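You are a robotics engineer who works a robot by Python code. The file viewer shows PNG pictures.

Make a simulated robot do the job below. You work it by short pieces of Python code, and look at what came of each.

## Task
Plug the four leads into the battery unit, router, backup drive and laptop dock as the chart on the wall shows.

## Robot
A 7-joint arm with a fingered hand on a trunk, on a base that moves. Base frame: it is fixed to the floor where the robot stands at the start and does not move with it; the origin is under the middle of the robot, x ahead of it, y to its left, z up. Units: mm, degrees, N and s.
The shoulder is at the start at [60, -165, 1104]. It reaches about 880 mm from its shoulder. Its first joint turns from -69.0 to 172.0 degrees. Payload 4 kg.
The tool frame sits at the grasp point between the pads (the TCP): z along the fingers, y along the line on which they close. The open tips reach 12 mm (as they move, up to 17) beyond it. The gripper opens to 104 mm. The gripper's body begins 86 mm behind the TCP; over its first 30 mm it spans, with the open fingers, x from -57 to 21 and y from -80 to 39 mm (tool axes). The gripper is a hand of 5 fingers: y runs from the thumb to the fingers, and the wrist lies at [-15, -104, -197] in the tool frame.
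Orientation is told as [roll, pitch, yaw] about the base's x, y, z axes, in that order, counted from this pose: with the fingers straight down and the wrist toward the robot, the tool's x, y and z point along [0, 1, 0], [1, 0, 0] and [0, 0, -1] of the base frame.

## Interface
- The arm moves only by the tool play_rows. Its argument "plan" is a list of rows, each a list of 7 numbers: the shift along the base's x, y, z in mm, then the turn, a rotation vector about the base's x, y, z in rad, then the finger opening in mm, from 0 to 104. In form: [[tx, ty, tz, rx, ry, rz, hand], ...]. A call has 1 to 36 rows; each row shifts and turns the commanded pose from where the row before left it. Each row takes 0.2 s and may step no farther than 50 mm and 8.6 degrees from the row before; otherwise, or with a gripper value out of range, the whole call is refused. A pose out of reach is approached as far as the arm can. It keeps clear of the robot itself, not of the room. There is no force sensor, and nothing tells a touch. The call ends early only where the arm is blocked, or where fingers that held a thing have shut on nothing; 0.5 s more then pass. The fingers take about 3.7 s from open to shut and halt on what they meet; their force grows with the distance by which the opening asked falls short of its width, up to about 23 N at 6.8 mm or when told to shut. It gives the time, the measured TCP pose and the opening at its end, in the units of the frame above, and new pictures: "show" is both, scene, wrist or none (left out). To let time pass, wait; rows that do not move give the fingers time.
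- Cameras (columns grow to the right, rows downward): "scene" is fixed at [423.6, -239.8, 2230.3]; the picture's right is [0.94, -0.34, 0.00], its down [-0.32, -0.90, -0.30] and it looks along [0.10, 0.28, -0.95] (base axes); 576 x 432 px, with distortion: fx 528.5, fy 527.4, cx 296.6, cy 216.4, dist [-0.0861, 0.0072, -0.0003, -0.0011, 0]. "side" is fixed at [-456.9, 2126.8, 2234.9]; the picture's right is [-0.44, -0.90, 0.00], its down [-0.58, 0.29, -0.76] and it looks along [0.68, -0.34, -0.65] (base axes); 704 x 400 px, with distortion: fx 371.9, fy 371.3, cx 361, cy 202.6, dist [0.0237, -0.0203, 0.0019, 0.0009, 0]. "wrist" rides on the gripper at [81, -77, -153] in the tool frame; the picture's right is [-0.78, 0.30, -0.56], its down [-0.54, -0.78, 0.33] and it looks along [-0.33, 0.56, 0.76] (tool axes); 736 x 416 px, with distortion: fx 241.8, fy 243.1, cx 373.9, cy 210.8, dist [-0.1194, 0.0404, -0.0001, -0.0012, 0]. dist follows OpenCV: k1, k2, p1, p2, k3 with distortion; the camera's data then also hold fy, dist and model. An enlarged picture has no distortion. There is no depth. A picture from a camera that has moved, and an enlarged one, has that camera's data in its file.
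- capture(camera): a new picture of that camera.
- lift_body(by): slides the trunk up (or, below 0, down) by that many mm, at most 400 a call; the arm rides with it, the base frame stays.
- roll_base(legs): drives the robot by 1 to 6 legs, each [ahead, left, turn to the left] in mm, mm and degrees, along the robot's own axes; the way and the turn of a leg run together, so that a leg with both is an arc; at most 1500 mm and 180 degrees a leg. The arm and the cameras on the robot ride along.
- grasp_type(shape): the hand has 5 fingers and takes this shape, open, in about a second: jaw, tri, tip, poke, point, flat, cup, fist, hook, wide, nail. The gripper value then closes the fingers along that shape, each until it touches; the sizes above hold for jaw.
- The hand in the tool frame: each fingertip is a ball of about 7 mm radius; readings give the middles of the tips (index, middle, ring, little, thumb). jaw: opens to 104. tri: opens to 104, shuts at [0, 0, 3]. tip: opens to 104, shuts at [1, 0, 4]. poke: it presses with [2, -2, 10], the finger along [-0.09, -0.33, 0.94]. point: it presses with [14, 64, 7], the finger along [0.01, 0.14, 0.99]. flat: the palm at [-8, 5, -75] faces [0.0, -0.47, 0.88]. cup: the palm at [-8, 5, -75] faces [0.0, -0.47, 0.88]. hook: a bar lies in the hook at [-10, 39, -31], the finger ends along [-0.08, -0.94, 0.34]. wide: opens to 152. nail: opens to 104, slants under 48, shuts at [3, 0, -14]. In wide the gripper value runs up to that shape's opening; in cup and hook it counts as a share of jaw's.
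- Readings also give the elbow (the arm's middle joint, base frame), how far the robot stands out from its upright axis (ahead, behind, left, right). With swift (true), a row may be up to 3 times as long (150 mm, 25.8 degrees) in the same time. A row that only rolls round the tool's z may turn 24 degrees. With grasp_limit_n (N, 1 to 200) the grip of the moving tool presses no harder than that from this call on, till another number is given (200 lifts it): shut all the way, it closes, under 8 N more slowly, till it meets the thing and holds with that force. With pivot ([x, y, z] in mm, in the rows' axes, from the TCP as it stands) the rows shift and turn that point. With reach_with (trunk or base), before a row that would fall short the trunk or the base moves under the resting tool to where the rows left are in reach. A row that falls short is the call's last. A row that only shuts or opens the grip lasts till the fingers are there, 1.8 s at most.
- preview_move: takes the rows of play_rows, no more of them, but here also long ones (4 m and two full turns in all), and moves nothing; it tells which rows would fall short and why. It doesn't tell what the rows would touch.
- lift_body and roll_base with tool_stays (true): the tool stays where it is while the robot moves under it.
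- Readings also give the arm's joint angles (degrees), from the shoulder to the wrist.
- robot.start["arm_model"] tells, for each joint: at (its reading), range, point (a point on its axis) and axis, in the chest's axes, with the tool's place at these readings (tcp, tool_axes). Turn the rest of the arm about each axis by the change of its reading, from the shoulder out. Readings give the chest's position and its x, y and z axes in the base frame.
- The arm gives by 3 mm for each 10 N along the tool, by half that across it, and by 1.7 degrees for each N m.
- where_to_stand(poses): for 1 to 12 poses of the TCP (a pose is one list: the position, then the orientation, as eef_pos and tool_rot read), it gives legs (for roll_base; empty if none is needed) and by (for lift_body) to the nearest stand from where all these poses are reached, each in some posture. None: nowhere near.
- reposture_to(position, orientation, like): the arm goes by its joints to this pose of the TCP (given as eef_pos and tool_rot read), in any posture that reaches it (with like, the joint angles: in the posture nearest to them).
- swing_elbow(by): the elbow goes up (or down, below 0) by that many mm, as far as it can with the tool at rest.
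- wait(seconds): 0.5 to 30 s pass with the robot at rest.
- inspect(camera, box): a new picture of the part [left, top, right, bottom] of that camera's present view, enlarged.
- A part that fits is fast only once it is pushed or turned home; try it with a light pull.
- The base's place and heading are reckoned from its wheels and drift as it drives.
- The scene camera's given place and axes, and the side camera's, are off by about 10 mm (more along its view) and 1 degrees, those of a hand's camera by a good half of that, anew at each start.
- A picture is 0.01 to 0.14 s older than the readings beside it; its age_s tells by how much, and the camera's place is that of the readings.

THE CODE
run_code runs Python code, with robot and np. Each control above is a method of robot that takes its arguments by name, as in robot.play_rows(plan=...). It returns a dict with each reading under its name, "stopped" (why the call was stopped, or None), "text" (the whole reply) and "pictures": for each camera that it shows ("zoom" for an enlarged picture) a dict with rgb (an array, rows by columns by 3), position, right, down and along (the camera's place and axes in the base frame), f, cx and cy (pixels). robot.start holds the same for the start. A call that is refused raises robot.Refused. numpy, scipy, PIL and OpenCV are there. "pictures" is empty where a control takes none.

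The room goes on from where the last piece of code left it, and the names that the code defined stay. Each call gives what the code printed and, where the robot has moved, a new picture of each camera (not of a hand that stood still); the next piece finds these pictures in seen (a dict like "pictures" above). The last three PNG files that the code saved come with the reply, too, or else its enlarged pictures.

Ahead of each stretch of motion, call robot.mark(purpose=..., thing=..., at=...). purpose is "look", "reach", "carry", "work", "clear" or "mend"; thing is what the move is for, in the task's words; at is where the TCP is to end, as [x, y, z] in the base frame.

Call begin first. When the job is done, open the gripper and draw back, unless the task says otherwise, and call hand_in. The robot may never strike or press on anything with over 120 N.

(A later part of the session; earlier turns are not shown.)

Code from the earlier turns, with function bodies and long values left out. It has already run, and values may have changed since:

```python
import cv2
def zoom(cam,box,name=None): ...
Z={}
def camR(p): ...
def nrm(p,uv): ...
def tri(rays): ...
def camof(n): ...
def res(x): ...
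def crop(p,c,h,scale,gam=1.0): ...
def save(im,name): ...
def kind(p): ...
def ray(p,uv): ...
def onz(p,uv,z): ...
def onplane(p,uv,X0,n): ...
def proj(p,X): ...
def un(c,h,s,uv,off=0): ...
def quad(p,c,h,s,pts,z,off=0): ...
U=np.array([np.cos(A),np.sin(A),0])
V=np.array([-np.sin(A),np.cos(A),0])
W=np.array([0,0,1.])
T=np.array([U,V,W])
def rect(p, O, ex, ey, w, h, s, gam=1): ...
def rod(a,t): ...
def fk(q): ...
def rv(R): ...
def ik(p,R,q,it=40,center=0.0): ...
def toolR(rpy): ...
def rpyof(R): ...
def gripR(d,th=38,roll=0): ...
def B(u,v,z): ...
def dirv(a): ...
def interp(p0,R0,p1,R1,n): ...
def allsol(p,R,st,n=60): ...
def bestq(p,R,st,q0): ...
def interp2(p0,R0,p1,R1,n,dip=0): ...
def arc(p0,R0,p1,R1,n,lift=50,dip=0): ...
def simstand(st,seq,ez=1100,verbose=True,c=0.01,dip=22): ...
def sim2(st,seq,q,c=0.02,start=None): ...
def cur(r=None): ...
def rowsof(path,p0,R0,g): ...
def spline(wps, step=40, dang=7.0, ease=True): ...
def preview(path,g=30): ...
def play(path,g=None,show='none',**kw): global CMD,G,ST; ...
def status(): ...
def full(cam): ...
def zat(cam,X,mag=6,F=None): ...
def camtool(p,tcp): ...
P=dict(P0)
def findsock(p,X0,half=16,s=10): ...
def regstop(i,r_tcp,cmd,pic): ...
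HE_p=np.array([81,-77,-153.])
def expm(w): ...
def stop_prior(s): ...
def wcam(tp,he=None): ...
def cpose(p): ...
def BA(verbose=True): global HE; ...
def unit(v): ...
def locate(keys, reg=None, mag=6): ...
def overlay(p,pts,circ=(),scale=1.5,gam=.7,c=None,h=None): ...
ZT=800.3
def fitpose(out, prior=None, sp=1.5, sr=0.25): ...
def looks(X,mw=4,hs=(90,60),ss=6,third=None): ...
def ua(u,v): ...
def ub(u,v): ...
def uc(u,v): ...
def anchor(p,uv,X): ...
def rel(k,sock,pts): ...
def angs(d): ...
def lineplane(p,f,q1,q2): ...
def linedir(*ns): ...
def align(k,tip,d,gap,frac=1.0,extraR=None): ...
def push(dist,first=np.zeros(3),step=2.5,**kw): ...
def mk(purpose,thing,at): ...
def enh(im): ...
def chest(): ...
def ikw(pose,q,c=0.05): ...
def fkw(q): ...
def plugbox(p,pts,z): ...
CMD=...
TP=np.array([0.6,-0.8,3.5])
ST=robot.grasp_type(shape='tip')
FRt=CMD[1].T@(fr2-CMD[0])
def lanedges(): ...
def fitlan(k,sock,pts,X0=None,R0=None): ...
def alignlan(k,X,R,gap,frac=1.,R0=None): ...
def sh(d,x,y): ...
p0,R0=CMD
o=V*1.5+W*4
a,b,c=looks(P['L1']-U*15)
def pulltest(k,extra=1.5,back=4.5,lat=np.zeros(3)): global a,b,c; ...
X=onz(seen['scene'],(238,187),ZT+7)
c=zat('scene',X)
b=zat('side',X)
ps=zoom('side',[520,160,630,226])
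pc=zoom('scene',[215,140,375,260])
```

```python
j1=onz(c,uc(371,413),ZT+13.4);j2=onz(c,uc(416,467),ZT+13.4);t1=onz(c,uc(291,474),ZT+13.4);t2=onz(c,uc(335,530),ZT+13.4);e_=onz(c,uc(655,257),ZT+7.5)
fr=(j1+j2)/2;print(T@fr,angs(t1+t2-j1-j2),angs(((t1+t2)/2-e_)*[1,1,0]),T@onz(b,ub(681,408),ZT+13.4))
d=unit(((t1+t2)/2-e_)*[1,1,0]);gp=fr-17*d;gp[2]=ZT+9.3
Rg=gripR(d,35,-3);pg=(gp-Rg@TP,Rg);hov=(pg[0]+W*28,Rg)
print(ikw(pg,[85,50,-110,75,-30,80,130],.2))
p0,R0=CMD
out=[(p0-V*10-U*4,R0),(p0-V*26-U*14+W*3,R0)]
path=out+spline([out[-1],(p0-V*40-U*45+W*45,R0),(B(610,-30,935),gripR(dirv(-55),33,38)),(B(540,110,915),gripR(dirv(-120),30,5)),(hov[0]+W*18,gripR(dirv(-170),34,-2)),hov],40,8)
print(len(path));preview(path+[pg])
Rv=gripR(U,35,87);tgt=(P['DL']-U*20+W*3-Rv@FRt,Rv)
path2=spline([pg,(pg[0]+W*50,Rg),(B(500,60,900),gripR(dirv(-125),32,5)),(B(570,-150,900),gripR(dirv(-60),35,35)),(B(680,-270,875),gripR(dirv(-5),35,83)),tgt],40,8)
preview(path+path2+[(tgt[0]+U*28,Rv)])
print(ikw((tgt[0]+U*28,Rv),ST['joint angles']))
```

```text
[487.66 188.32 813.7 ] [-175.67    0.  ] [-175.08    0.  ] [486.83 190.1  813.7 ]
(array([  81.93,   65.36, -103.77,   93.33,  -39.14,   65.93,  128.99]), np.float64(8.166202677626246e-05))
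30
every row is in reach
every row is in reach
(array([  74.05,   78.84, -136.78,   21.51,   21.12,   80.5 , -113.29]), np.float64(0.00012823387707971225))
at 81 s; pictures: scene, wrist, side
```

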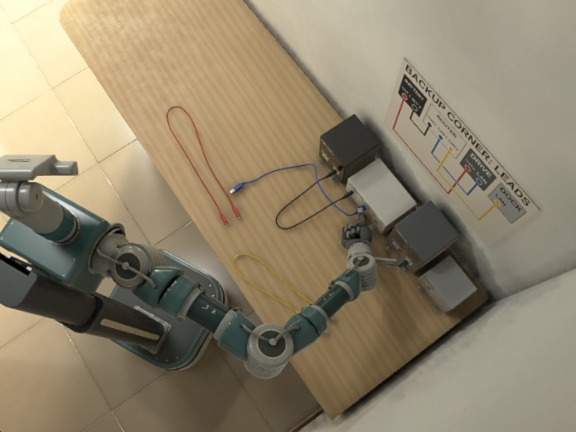

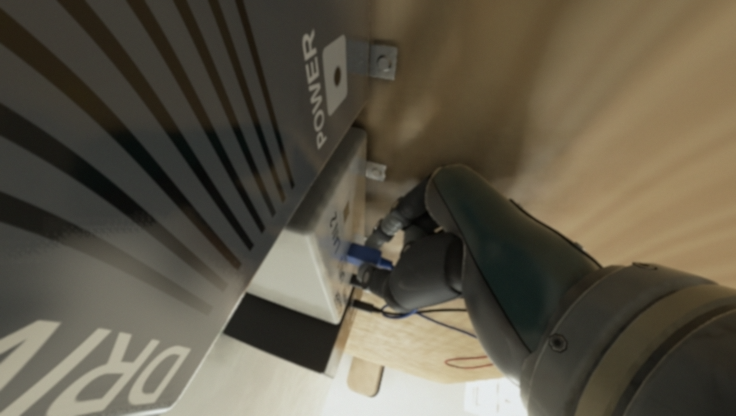

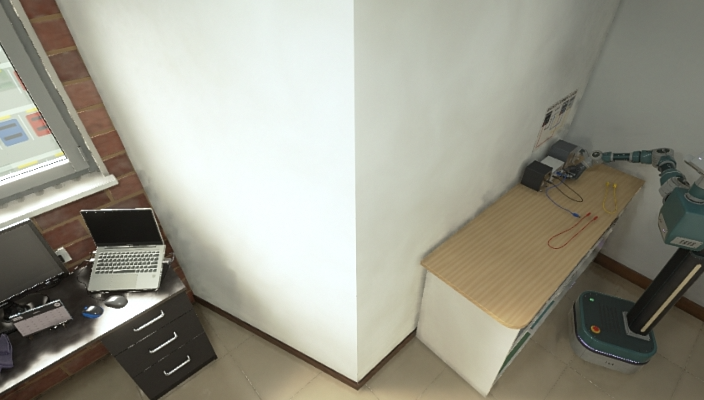

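```python
pw1=zoom('scene',[430,240,576,350],'a.png')
pw2=zoom('scene',[320,215,430,300],'b.png')
pw3=zoom('scene',[270,350,390,432],'c.png')
```

```text
at 81 s; pictures: a.png, b.png, c.png
```

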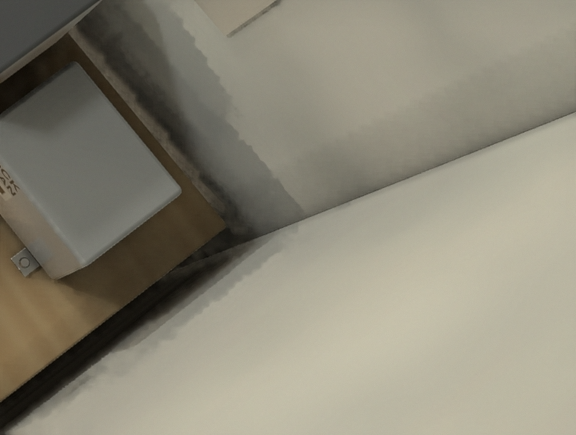

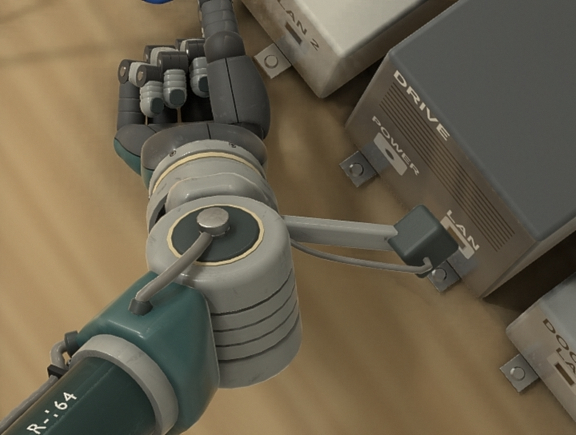

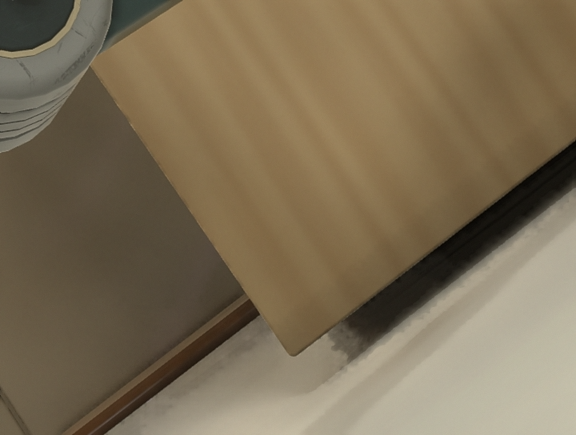

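```python
print('table corner',T@onz(pw1,(226,227),ZT),T@onz(pw3,(293,356),ZT))
for uv in [(576,112),(300,220)]:
    print('room corner if back wall u=',[ (uu,(T@onplane(pw1,uv,U*uu,U)).round()) for uu in (885,900,915)])
print('skirting foot',T@onz(pw3,(150,363),0),'top',T@onz(pw3,(180,376),100))
print('side view skirting foot',T@onz(Z['d_base'],(690,258),0),T@onz(Z['d_base'],(450,119),0))
for n,uv,z in [('cam corner',(455,243),925),('cam corner2',(425,270),935),('cam cable',(428,272),925),('housing end',(290,365),915),('housing end2',(250,387),915),('housing top',(290,250),985)]:
    print(n,T@onz(pw2,uv,z))
p,R,ps=fkw(np.array(ST['joint angles']));print(T@ps[5],T@ps[6],T@p)
C,Rc=chest();print(T@Rc@fk(np.array(ST['joint angles']))[3][5])
for q0_ in ([74,79,-137,21,21,80,-113],[60,80,-90,21,-20,80,-113],[45,70,-40,21,-70,85,-113]):
    q,e=ikw((tgt[0]+U*24,Rv),q0_,0);print(q,T@fkw(q)[2][5],T@fkw(q)[2][3],T@Rc@fk(q)[3][5])
```

```text
table corner [ 876.22 -479.34  800.3 ] [ 340.11 -476.52  800.3 ]
room corner if back wall u= [(885, array([ 885., -497., 1257.])), (900, array([ 900., -501., 1230.])), (915, array([ 915., -505., 1203.]))]
room corner if back wall u= [(885, array([ 885., -496.,  893.])), (900, array([ 900., -501.,  857.])), (915, array([ 915., -505.,  820.]))]
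skirting foot [ 241.8  -483.27    0.  ] top [ 259.8  -498.98  100.  ]
side view skirting foot [-484.76 -441.61    0.  ] [ 195.43 -478.09    0.  ]
cam corner [ 722.77 -276.35  925.  ]
cam corner2 [ 699.26 -278.77  935.  ]
cam cable [ 702.63 -279.89  925.  ]
housing end [ 620.6  -275.82  915.  ]
housing end2 [ 597.84 -272.87  915.  ]
housing top [ 639.52 -236.51  985.  ]
[ 604.93 -232.12  960.25] [ 629.46 -197.64  925.17] [727.73 -83.24 847.09]
[0.22 0.62 0.76]
[  77.47   80.5  -137.39   24.61   18.31   78.98 -113.48] [ 606.13 -421.85  960.07] [ 387.6  -215.49 1071.55] [0.64 0.26 0.72]
[  49.24   82.33  -87.89   24.65   -4.16   78.38 -108.6 ] [ 606.08 -421.86  960.09] [ 374.9  -222.99 1058.94] [0.59 0.32 0.74]
[  15.91   78.15  -21.94   24.5   -38.36   81.1  -101.73] [ 606.24 -421.9   960.08] [ 363.74 -224.91 1031.85] [0.5  0.41 0.76]
at 81 s; pictures: none, as the robot has not moved
```

```python
mk('clear','blue lead',out[-1][0])
play([CMD],25)
mk('reach','blue lead',pg[0])
play(path,25)
a,b,c=looks(gp)
```

```text
t 82.2 uvz [728.21 -83.9  846.9 ] err [-0.32 -1.37 -0.19] rot err [-0.13  0.05 -0.15] gap 25.4 idx [0.2, 20.0, 3.9] thumb [-0.8, -20.0, 2.2]
  q [103.6, 97.5, -126.1, 80.3, -33.0, 41.9, -82.0] elbow [ 310. -254. 1084.] chest [4.3, 185.9, 1104.1] [0.8, 188.4, 42.8]
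   ["joints allow a turn about the tool's z of: [70.0, -50.0]"]
t 88.8 uvz [508.03 191.07 839.4 ] err [ 1.01  0.42 -0.76] rot err [-0.18 -0.22 -0.23] gap 25.5 idx [0.2, 20.0, 3.9] thumb [-0.8, -20.0, 2.2]
  q [95.0, 65.7, -116.1, 96.0, -34.2, 64.8, 128.7] elbow [ 454. -142. 1107.] chest [4.0, 187.8, 1102.3] [0.9, 188.4, 42.8]
   ["joints allow a turn about the tool's z of: [30.0, -320.0]"]
at 89 s; pictures: scene, wrist, side, a.png, b.png, c.png
```

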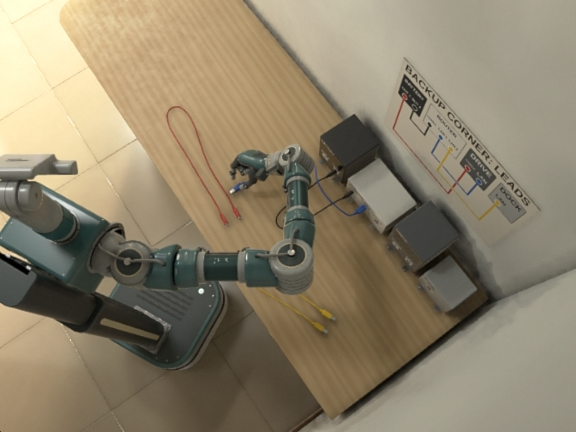

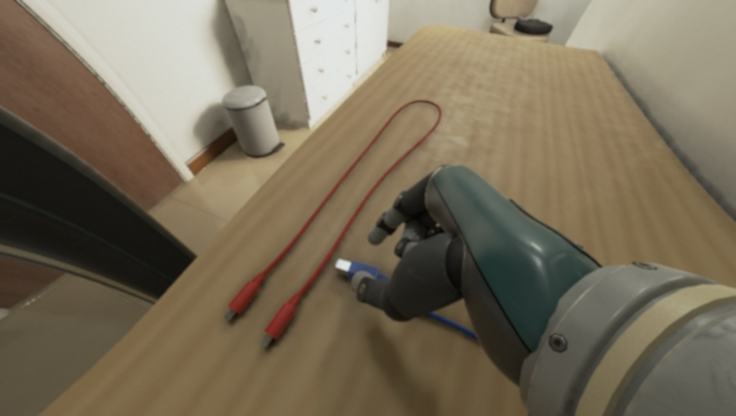

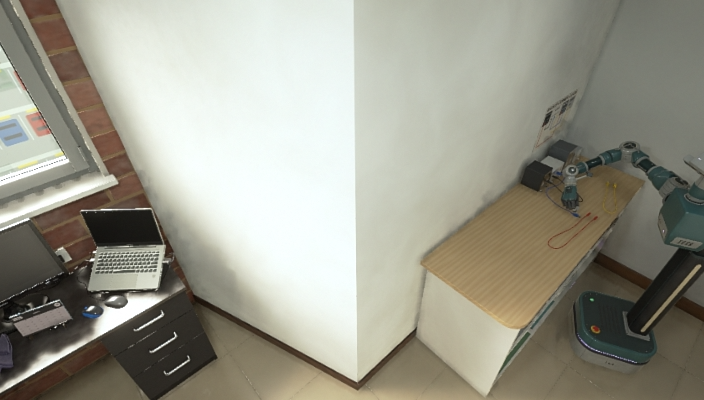

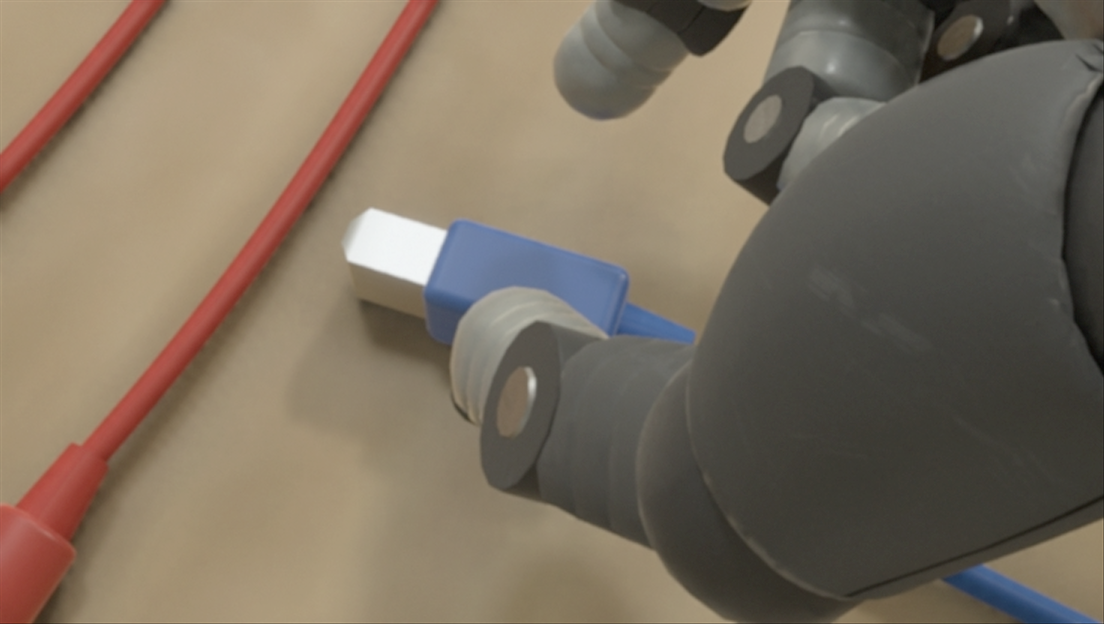

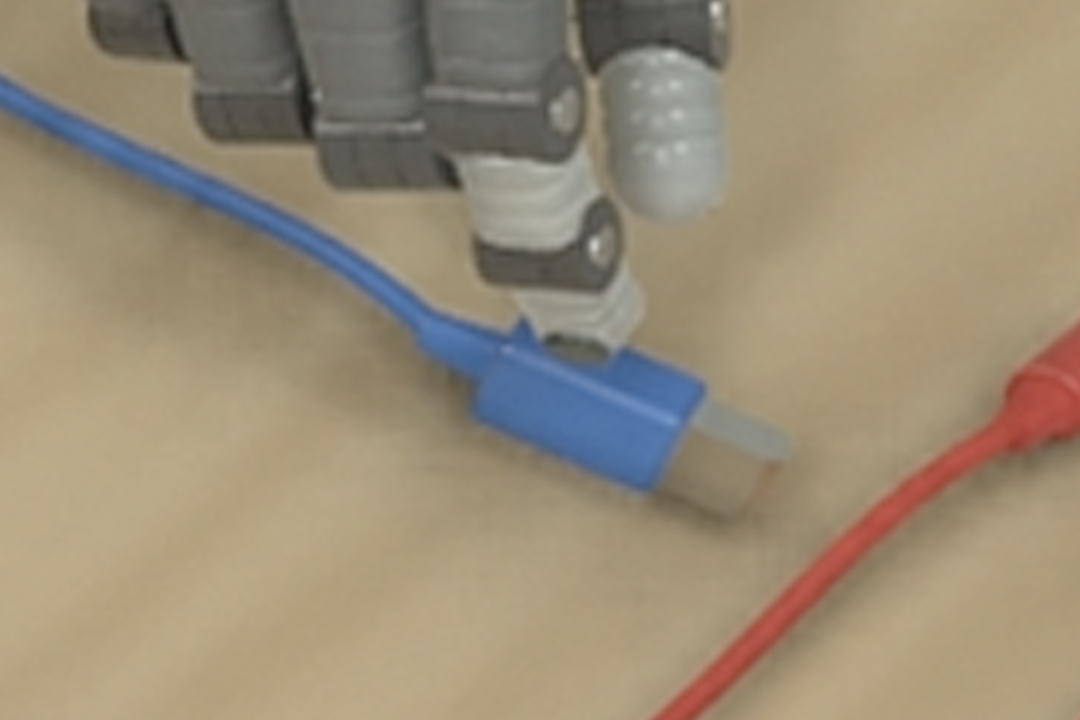

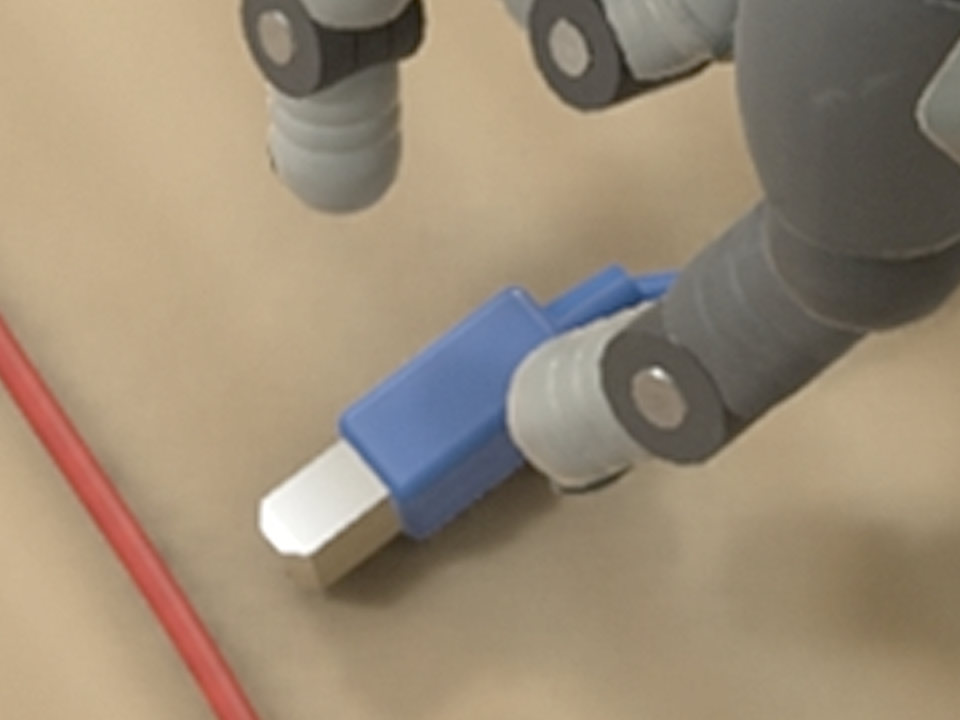

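```python
f1=onz(a,ua(446,231),ZT+13.4);f2=onz(a,ua(425,286),ZT+13.4);dl=((f1+f2)/2-fr)*[1,1,0];print(T@dl)
assert np.linalg.norm(dl)<5
pg=(pg[0]+dl,Rg)
play([(pg[0]+W*z,Rg) for z in (20,10,4,0,0,0,0,0)],[25]*5+[0]*3,grasp_limit_n=200)
a,b,c=looks(gp)
```

```text
[-0.08 -0.34  0.  ]
t 91.8 uvz [506.65 190.65 812.8 ] err [-0.29  0.34  0.64] rot err [-0.1  -0.01 -0.12] gap 7.6 idx [1.2, 9.8, 3.0] thumb [0.6, -13.0, 2.7]
  q [91.4, 64.5, -116.3, 94.2, -33.8, 63.1, 125.5] elbow [ 460. -137. 1097.] chest [3.8, 188.1, 1102.3] [0.8, 188.4, 42.8]
   ["joints allow a turn about the tool's z of: [30.0, -310.0]"]
at 92 s; pictures: scene, wrist, side, a.png, b.png, c.png
```

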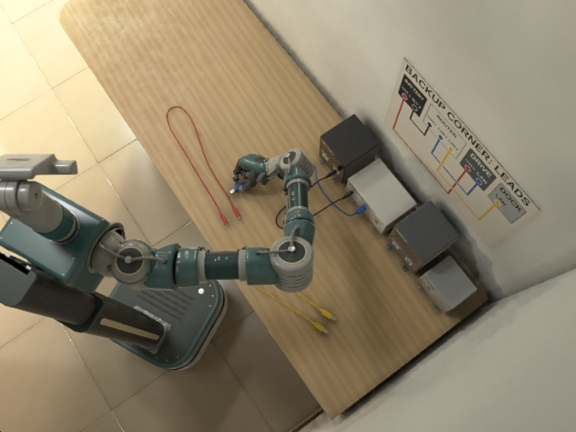

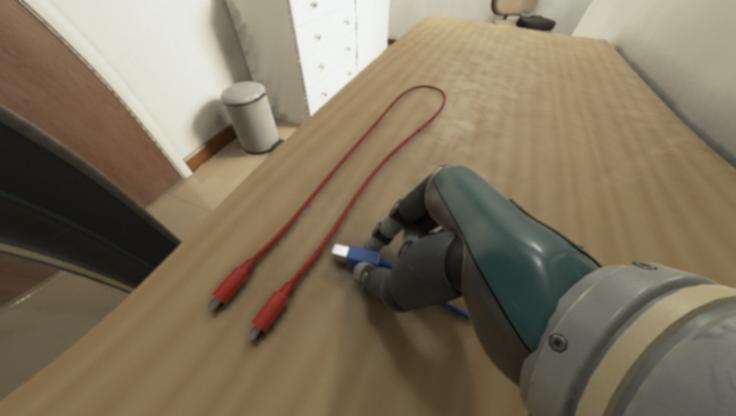

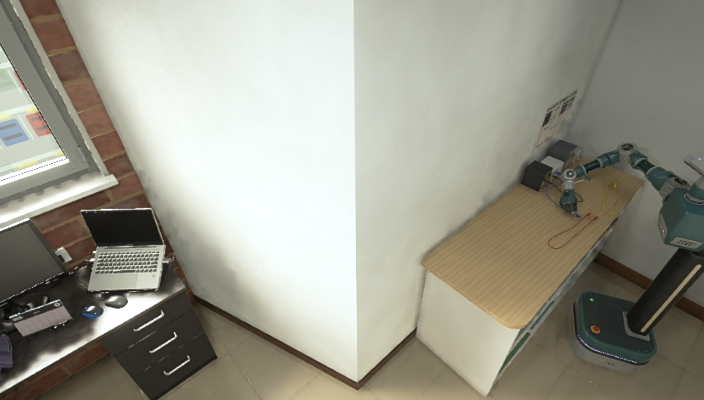

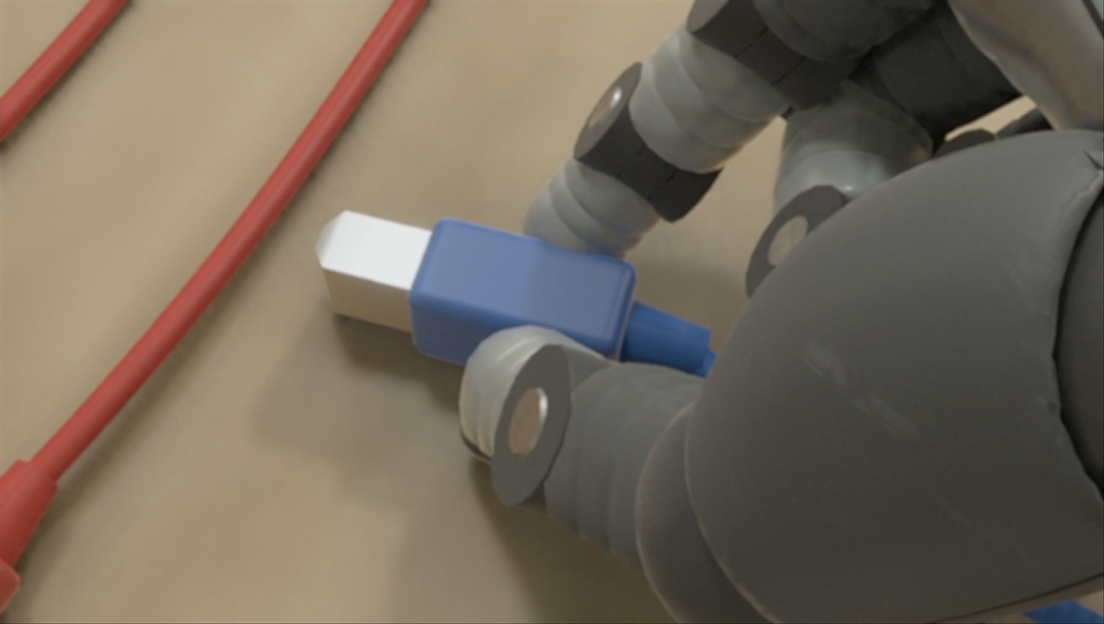

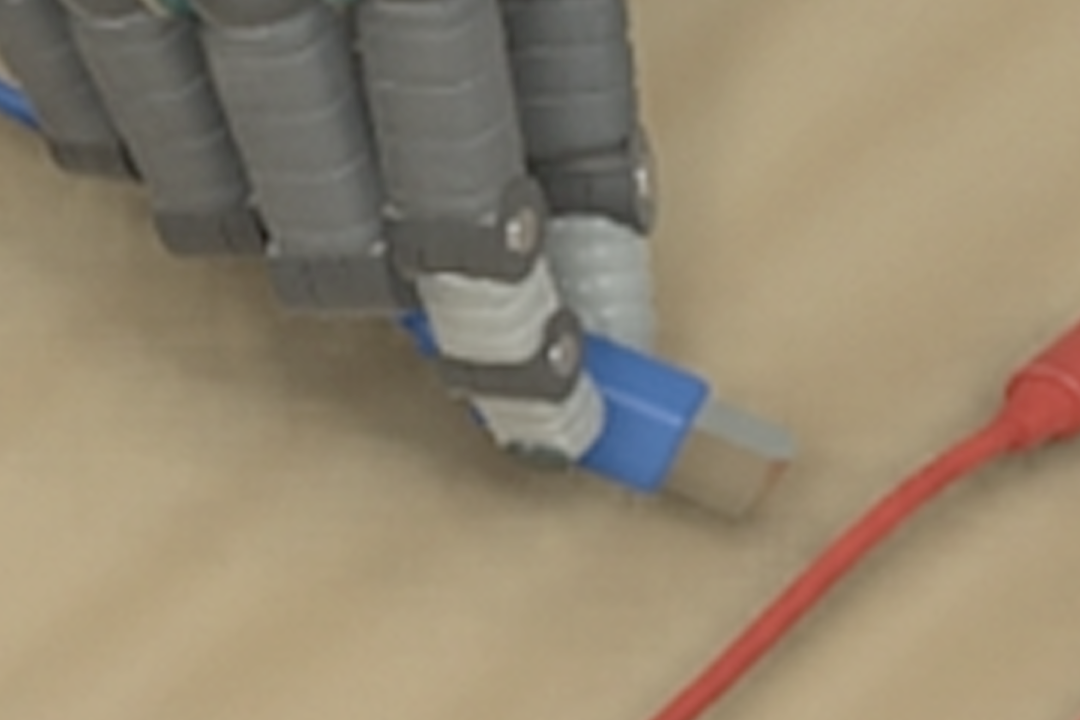

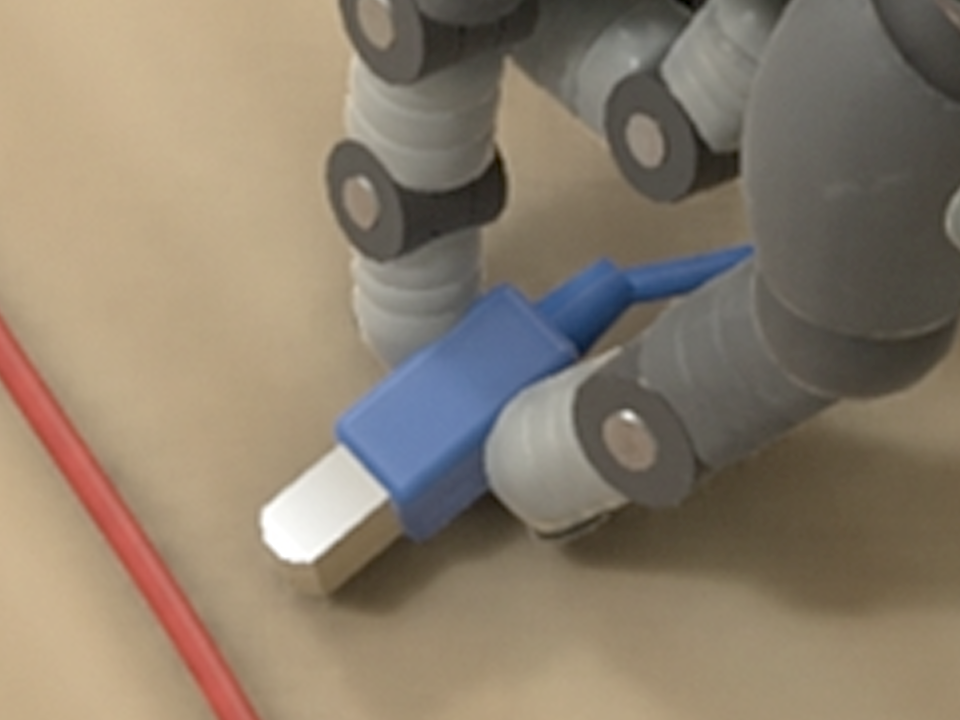

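```python
f1=onz(a,ua(431,232),ZT+13.4);f2=onz(a,ua(411,290),ZT+13.4);fr2=(f1+f2)/2;fr2[2]=ZT+7.5
FRt=CMD[1].T@(fr2-CMD[0]);print(FRt)
Rv=gripR(U,35,87);tgt=(P['DL']-U*23+W*2+V*1-Rv@FRt,Rv)
p0,R0=CMD
lift=[(p0+W*z,R0) for z in (5,15)]
path=lift+spline([lift[-1],(p0+W*55-V*20,gripR(dirv(-165),35,0)),(B(500,50,900),gripR(dirv(-120),32,8)),(B(570,-150,900),gripR(dirv(-58),35,38)),(B(675,-265,868),gripR(dirv(-6),35,82)),tgt],30,7.5)
print(len(path),min((V@(p+R@HE_p)) for p,R in path));preview(path,0)
mk('carry','blue lead',tgt[0])
play(path+[tgt],0)
a,b,c=looks(P['DL']-U*18)
```

```text
[13.33 -1.72 14.56]
31 -440.7797944492208
every row is in reach
t 99.2 uvz [ 705.1  -273.66  845.5 ] err [-1.36 -0.41  0.46] rot err [-0.19  0.18 -0.2 ] gap 5.9 idx [1.2, 9.8, 3.0] thumb [2.7, -12.9, 2.6]
  q [167.6, 111.3, -145.1, 39.8, -69.1, 84.4, -91.8] elbow [ 317. -235.  991.] chest [3.6, 184.3, 1104.7] [0.8, 188.4, 42.8]
   ["joints allow a turn about the tool's z of: [0.0, -80.0]"]
at 99 s; pictures: scene, wrist, side, a.png, b.png, c.png
```

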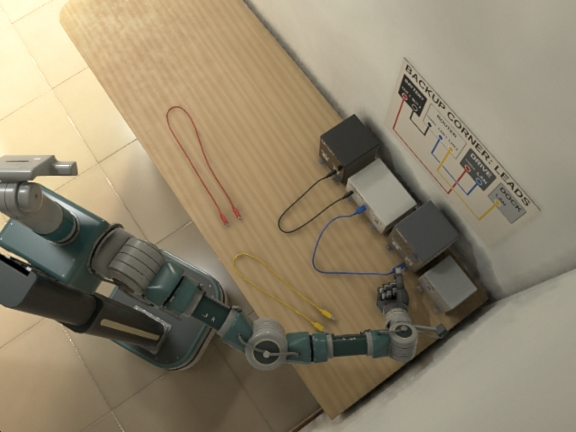

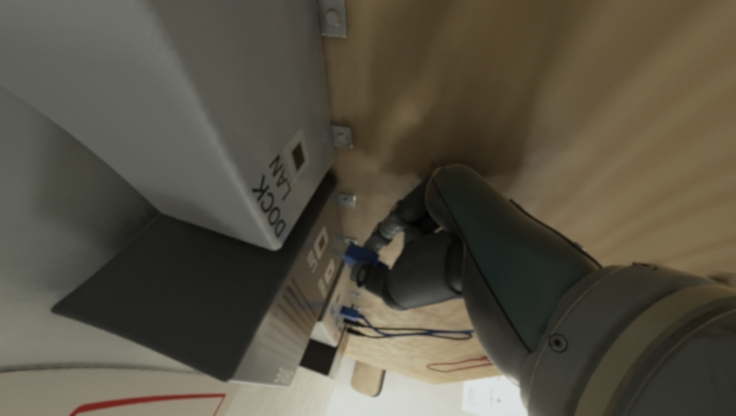

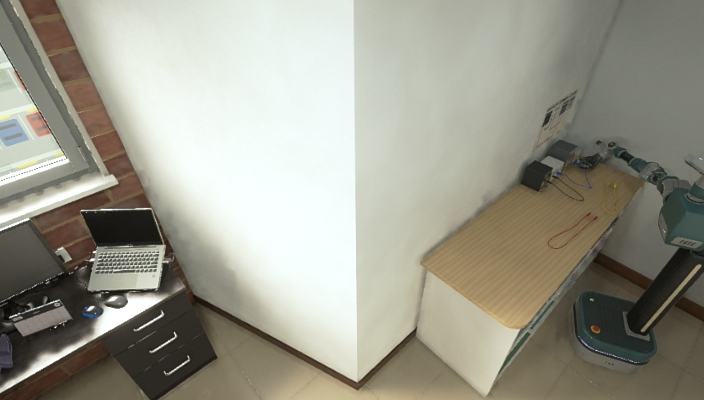

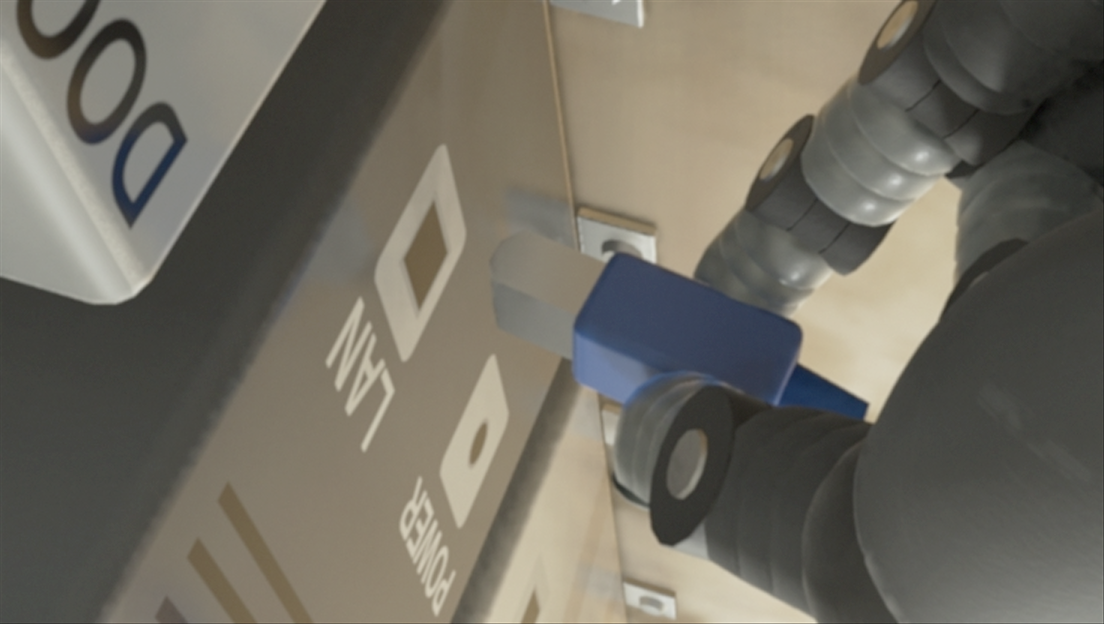

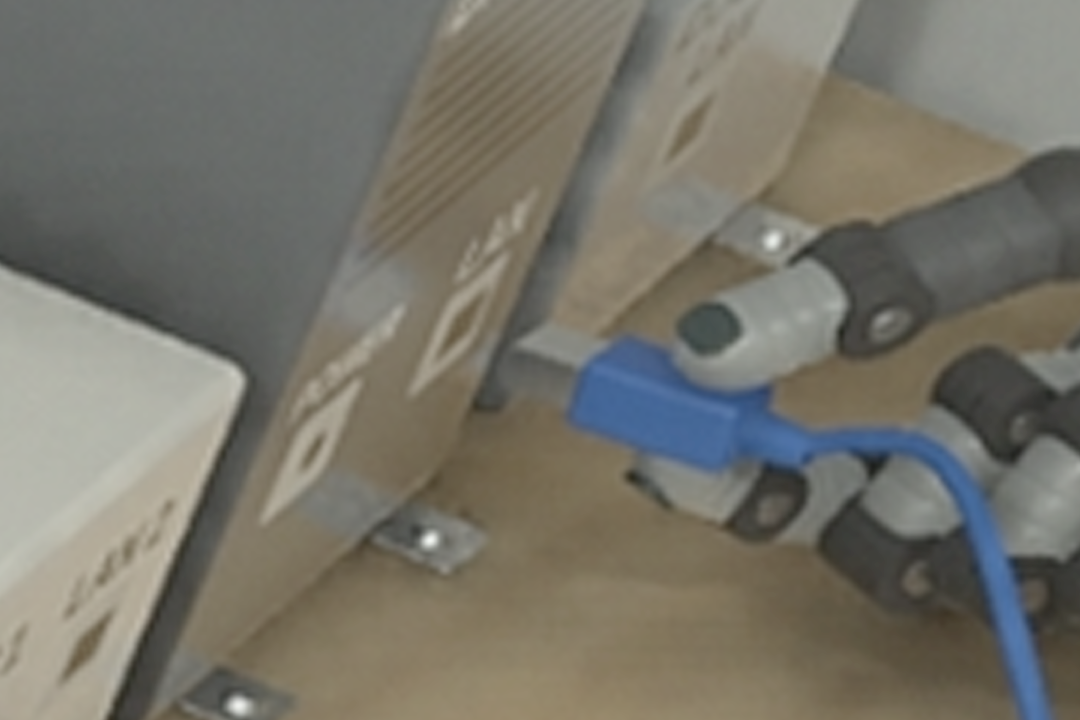

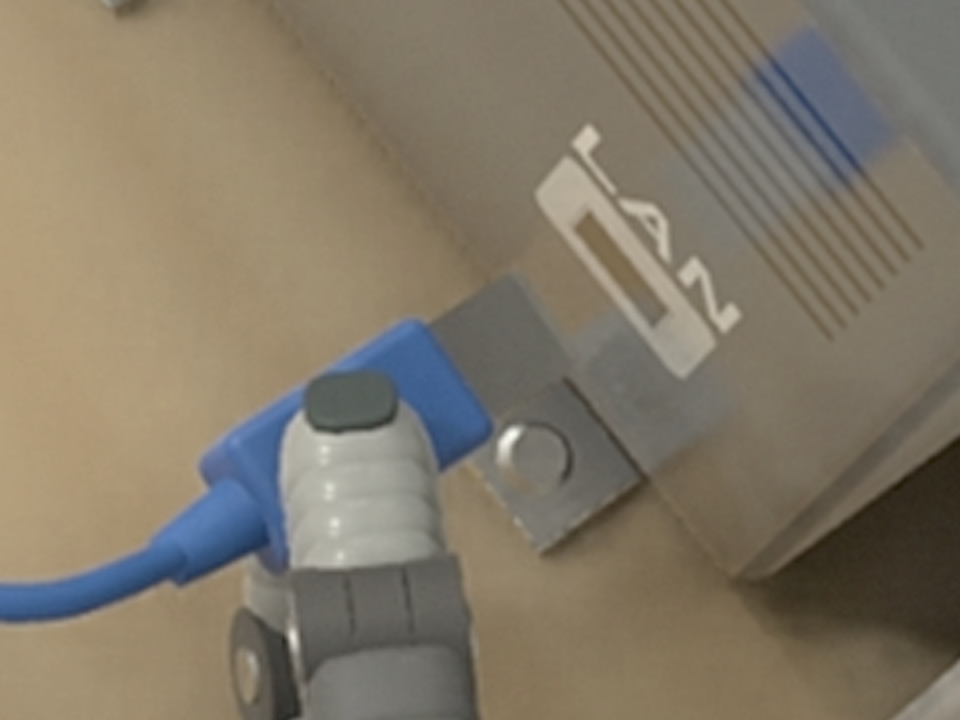

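```python
PA=dict(cBR=(525,231),jBR=(606,262),cTR=(496,281),jTR=(576,314),cTL=(501,331))
X,R=fitlan('DL',dict(a=(425,254),c=(621,268),b=(461,324)),dict(a=PA,c=dict(cTL=(512,273),cTR=(570,368),jTL=(428,325),end=(168,565)),b=dict(end=(809,449))))
print(ikw(CMD,[80,85,-110,40,-20,75,-105],0.1),T@fkw(ikw(CMD,[80,85,-110,40,-20,75,-105],0.1)[0])[2][3])
```

```text
anchor a [-1.14  0.94  1.  ]
anchor c [-0.03  0.11 -0.  ]
anchor b [ 0.2   0.08 -0.06]
cost 9.4 front [ 726.04 -268.81  845.25] rot(uvw) [ 3.06  4.11 -2.58]
tip rel [-9.34  0.51 -0.26]
(array([  64.08,   89.47, -108.53,   38.11,    1.53,   72.03, -111.52]), np.float64(7.996032525645977e-05)) [ 346.9  -243.97 1086.83]
at 99 s; pictures: a.png
```

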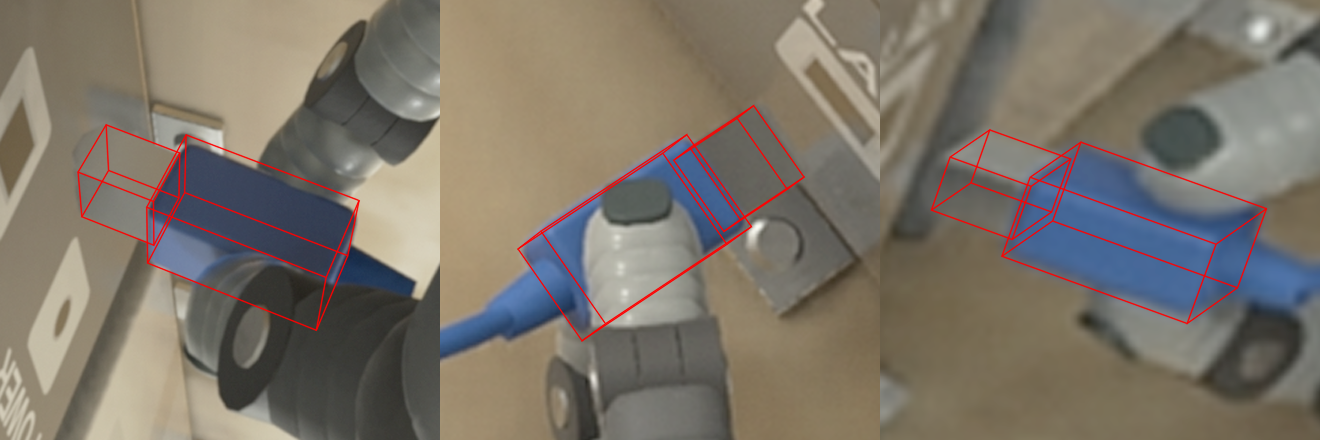

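```python
r=robot.swing_elbow(by=70);ST=r;print(r['stopped']);status()
tg=alignlan('DL',X,R,2.5,1.,R0=expm(-U*np.radians(2)-V*np.radians(.8))@R)
play(interp(*CMD,*tg,2),0)
a,b,c=looks(P['DL']-U*12)
```

```text
None
t 99.7 uvz [ 705.   -273.63  845.3 ] err [-1.46 -0.38  0.26] rot err [-0.19  0.18 -0.2 ] gap 5.6 idx [1.2, 9.8, 3.0] thumb [1.7, -12.7, 2.9]
  q [167.6, 111.3, -145.1, 39.8, -69.1, 84.4, -91.8] elbow [ 317. -235.  991.] chest [3.7, 184.3, 1104.7] [0.9, 188.4, 42.8]
   ['out of reach, approached as far as the arm can: row 1']
t 100.7 uvz [ 710.78 -273.17  846.  ] err [-2.51  0.57  1.02] rot err [-0.22 -0.11  0.02] gap 5.6 idx [1.2, 9.8, 3.0] thumb [1.2, -12.7, 2.8]
  q [167.8, 111.1, -145.7, 40.5, -69.9, 82.8, -92.5] elbow [ 317. -232.  992.] chest [3.6, 184.3, 1104.7] [0.9, 188.4, 42.8]
   ["joints allow a turn about the tool's z of: [0.0, -80.0]"]
at 101 s; pictures: scene, wrist, side, a.png, b.png, c.png
```

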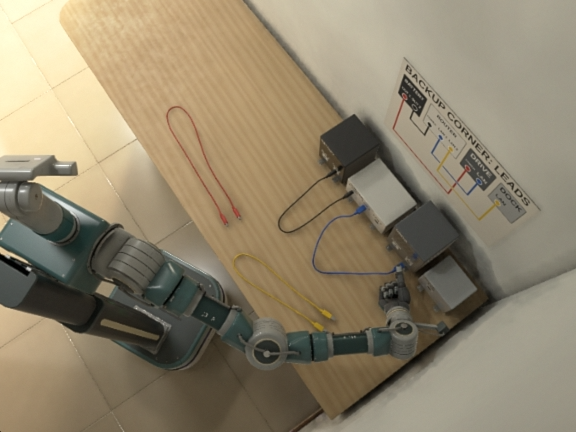

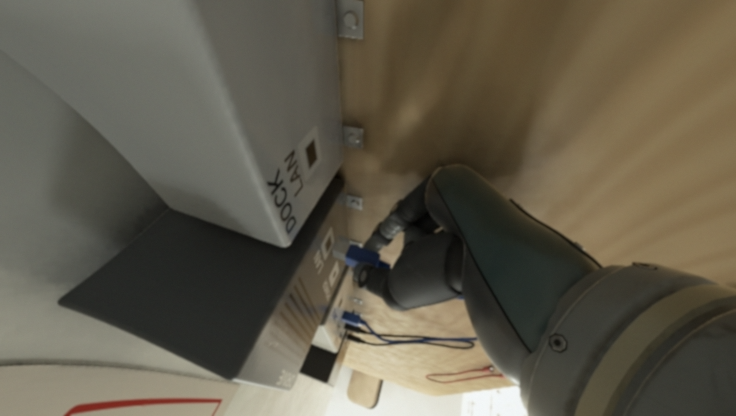

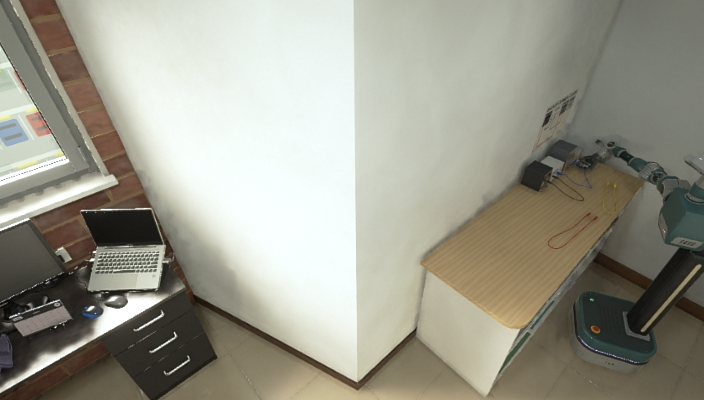

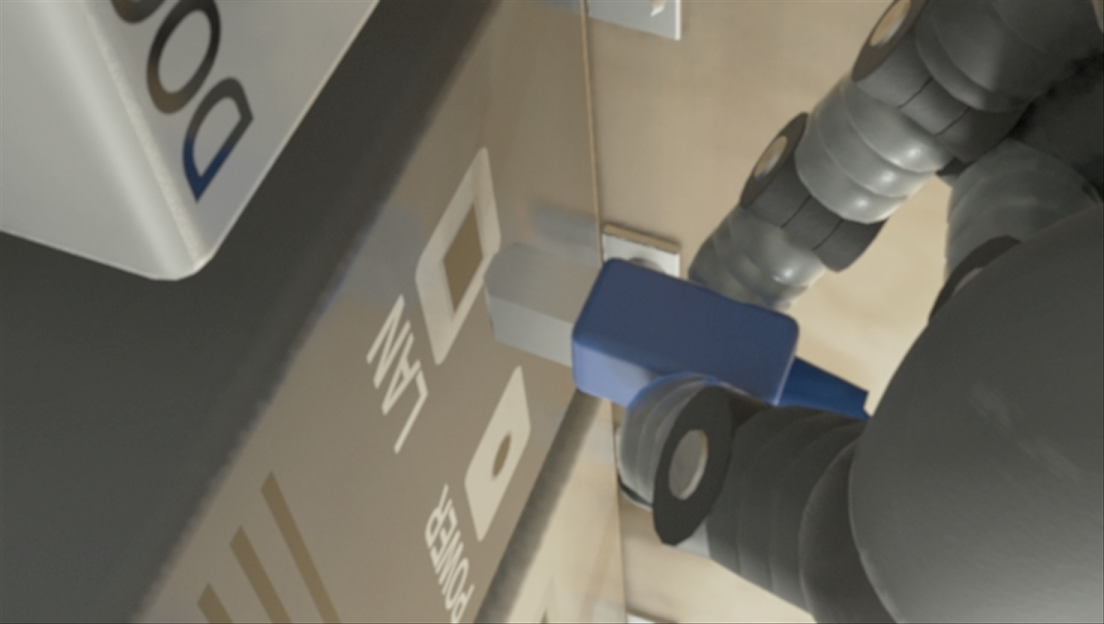

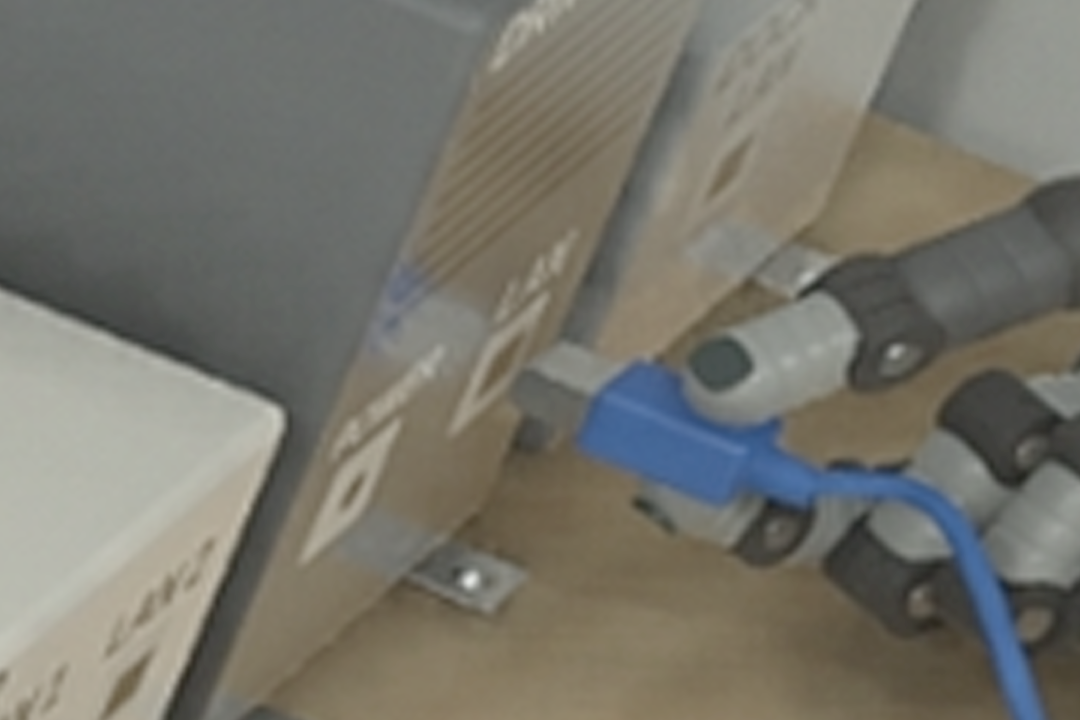

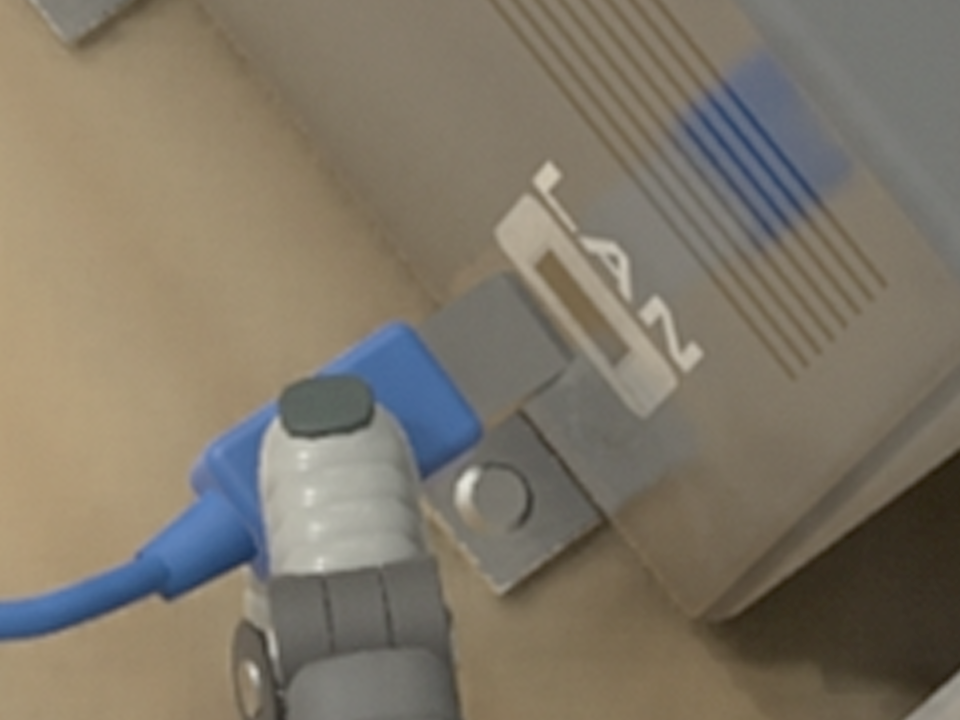

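```python
PA=dict(cBR=(516,242),jBR=(602,269),cTR=(490,293),jTR=(575,322),cTL=(498,342))
X,R=fitlan('DL',dict(a=(463,258),c=(583,306),b=(500,363)),dict(a=PA,c=dict(cTL=(498,271),cTR=(561,366),jTL=(413,326),jTR=(479,422),end=(151,576)),b=dict(end=(814,486))))
p0,R0=CMD
pth=[(p0+U*x+(V*2+W*4)*np.clip((x-10)/12,0,1),R0) for x in np.linspace(2.3,27,12)]
preview(pth,0)
q=np.array(ST['joint angles'])
for pp in pth[::3]+[pth[-1]]:
    q,e=ikw(pp,q,0);print(q,round(e,4))
```

```text
anchor a [-2.31  1.58  1.34]
anchor c [-0.09  0.1  -0.02]
anchor b [ 0.1   0.15 -0.22]
cost 11.2 front [ 731.12 -267.69  846.21] rot(uvw) [ 0.15 -0.41 -1.74]
tip rel [-4.22  1.8   1.77]
would fall short: row 1, 3, 6, 9, 12 (row 1: joint 1, 3 at its end (1 is at the shoulder); short by 7.0 mm and 0.0 degrees; another posture of the arm reaches the last pose; with reach_with the robot looks for a place from which the rows are in reach)
[ 170.    111.34 -147.     40.12  -70.95   82.48  -92.22] 0.0131
[ 170.    111.45 -147.     40.89  -71.19   81.69  -91.46] 0.0289
[ 170.    111.42 -147.     41.78  -71.37   80.99  -90.5 ] 0.0423
[ 170.    111.38 -147.     42.66  -71.56   80.3   -89.55] 0.0558
[ 170.    111.44 -147.     43.13  -71.72   79.8   -89.07] 0.0667
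at 101 s; pictures: scene, wrist, side, a.png
```

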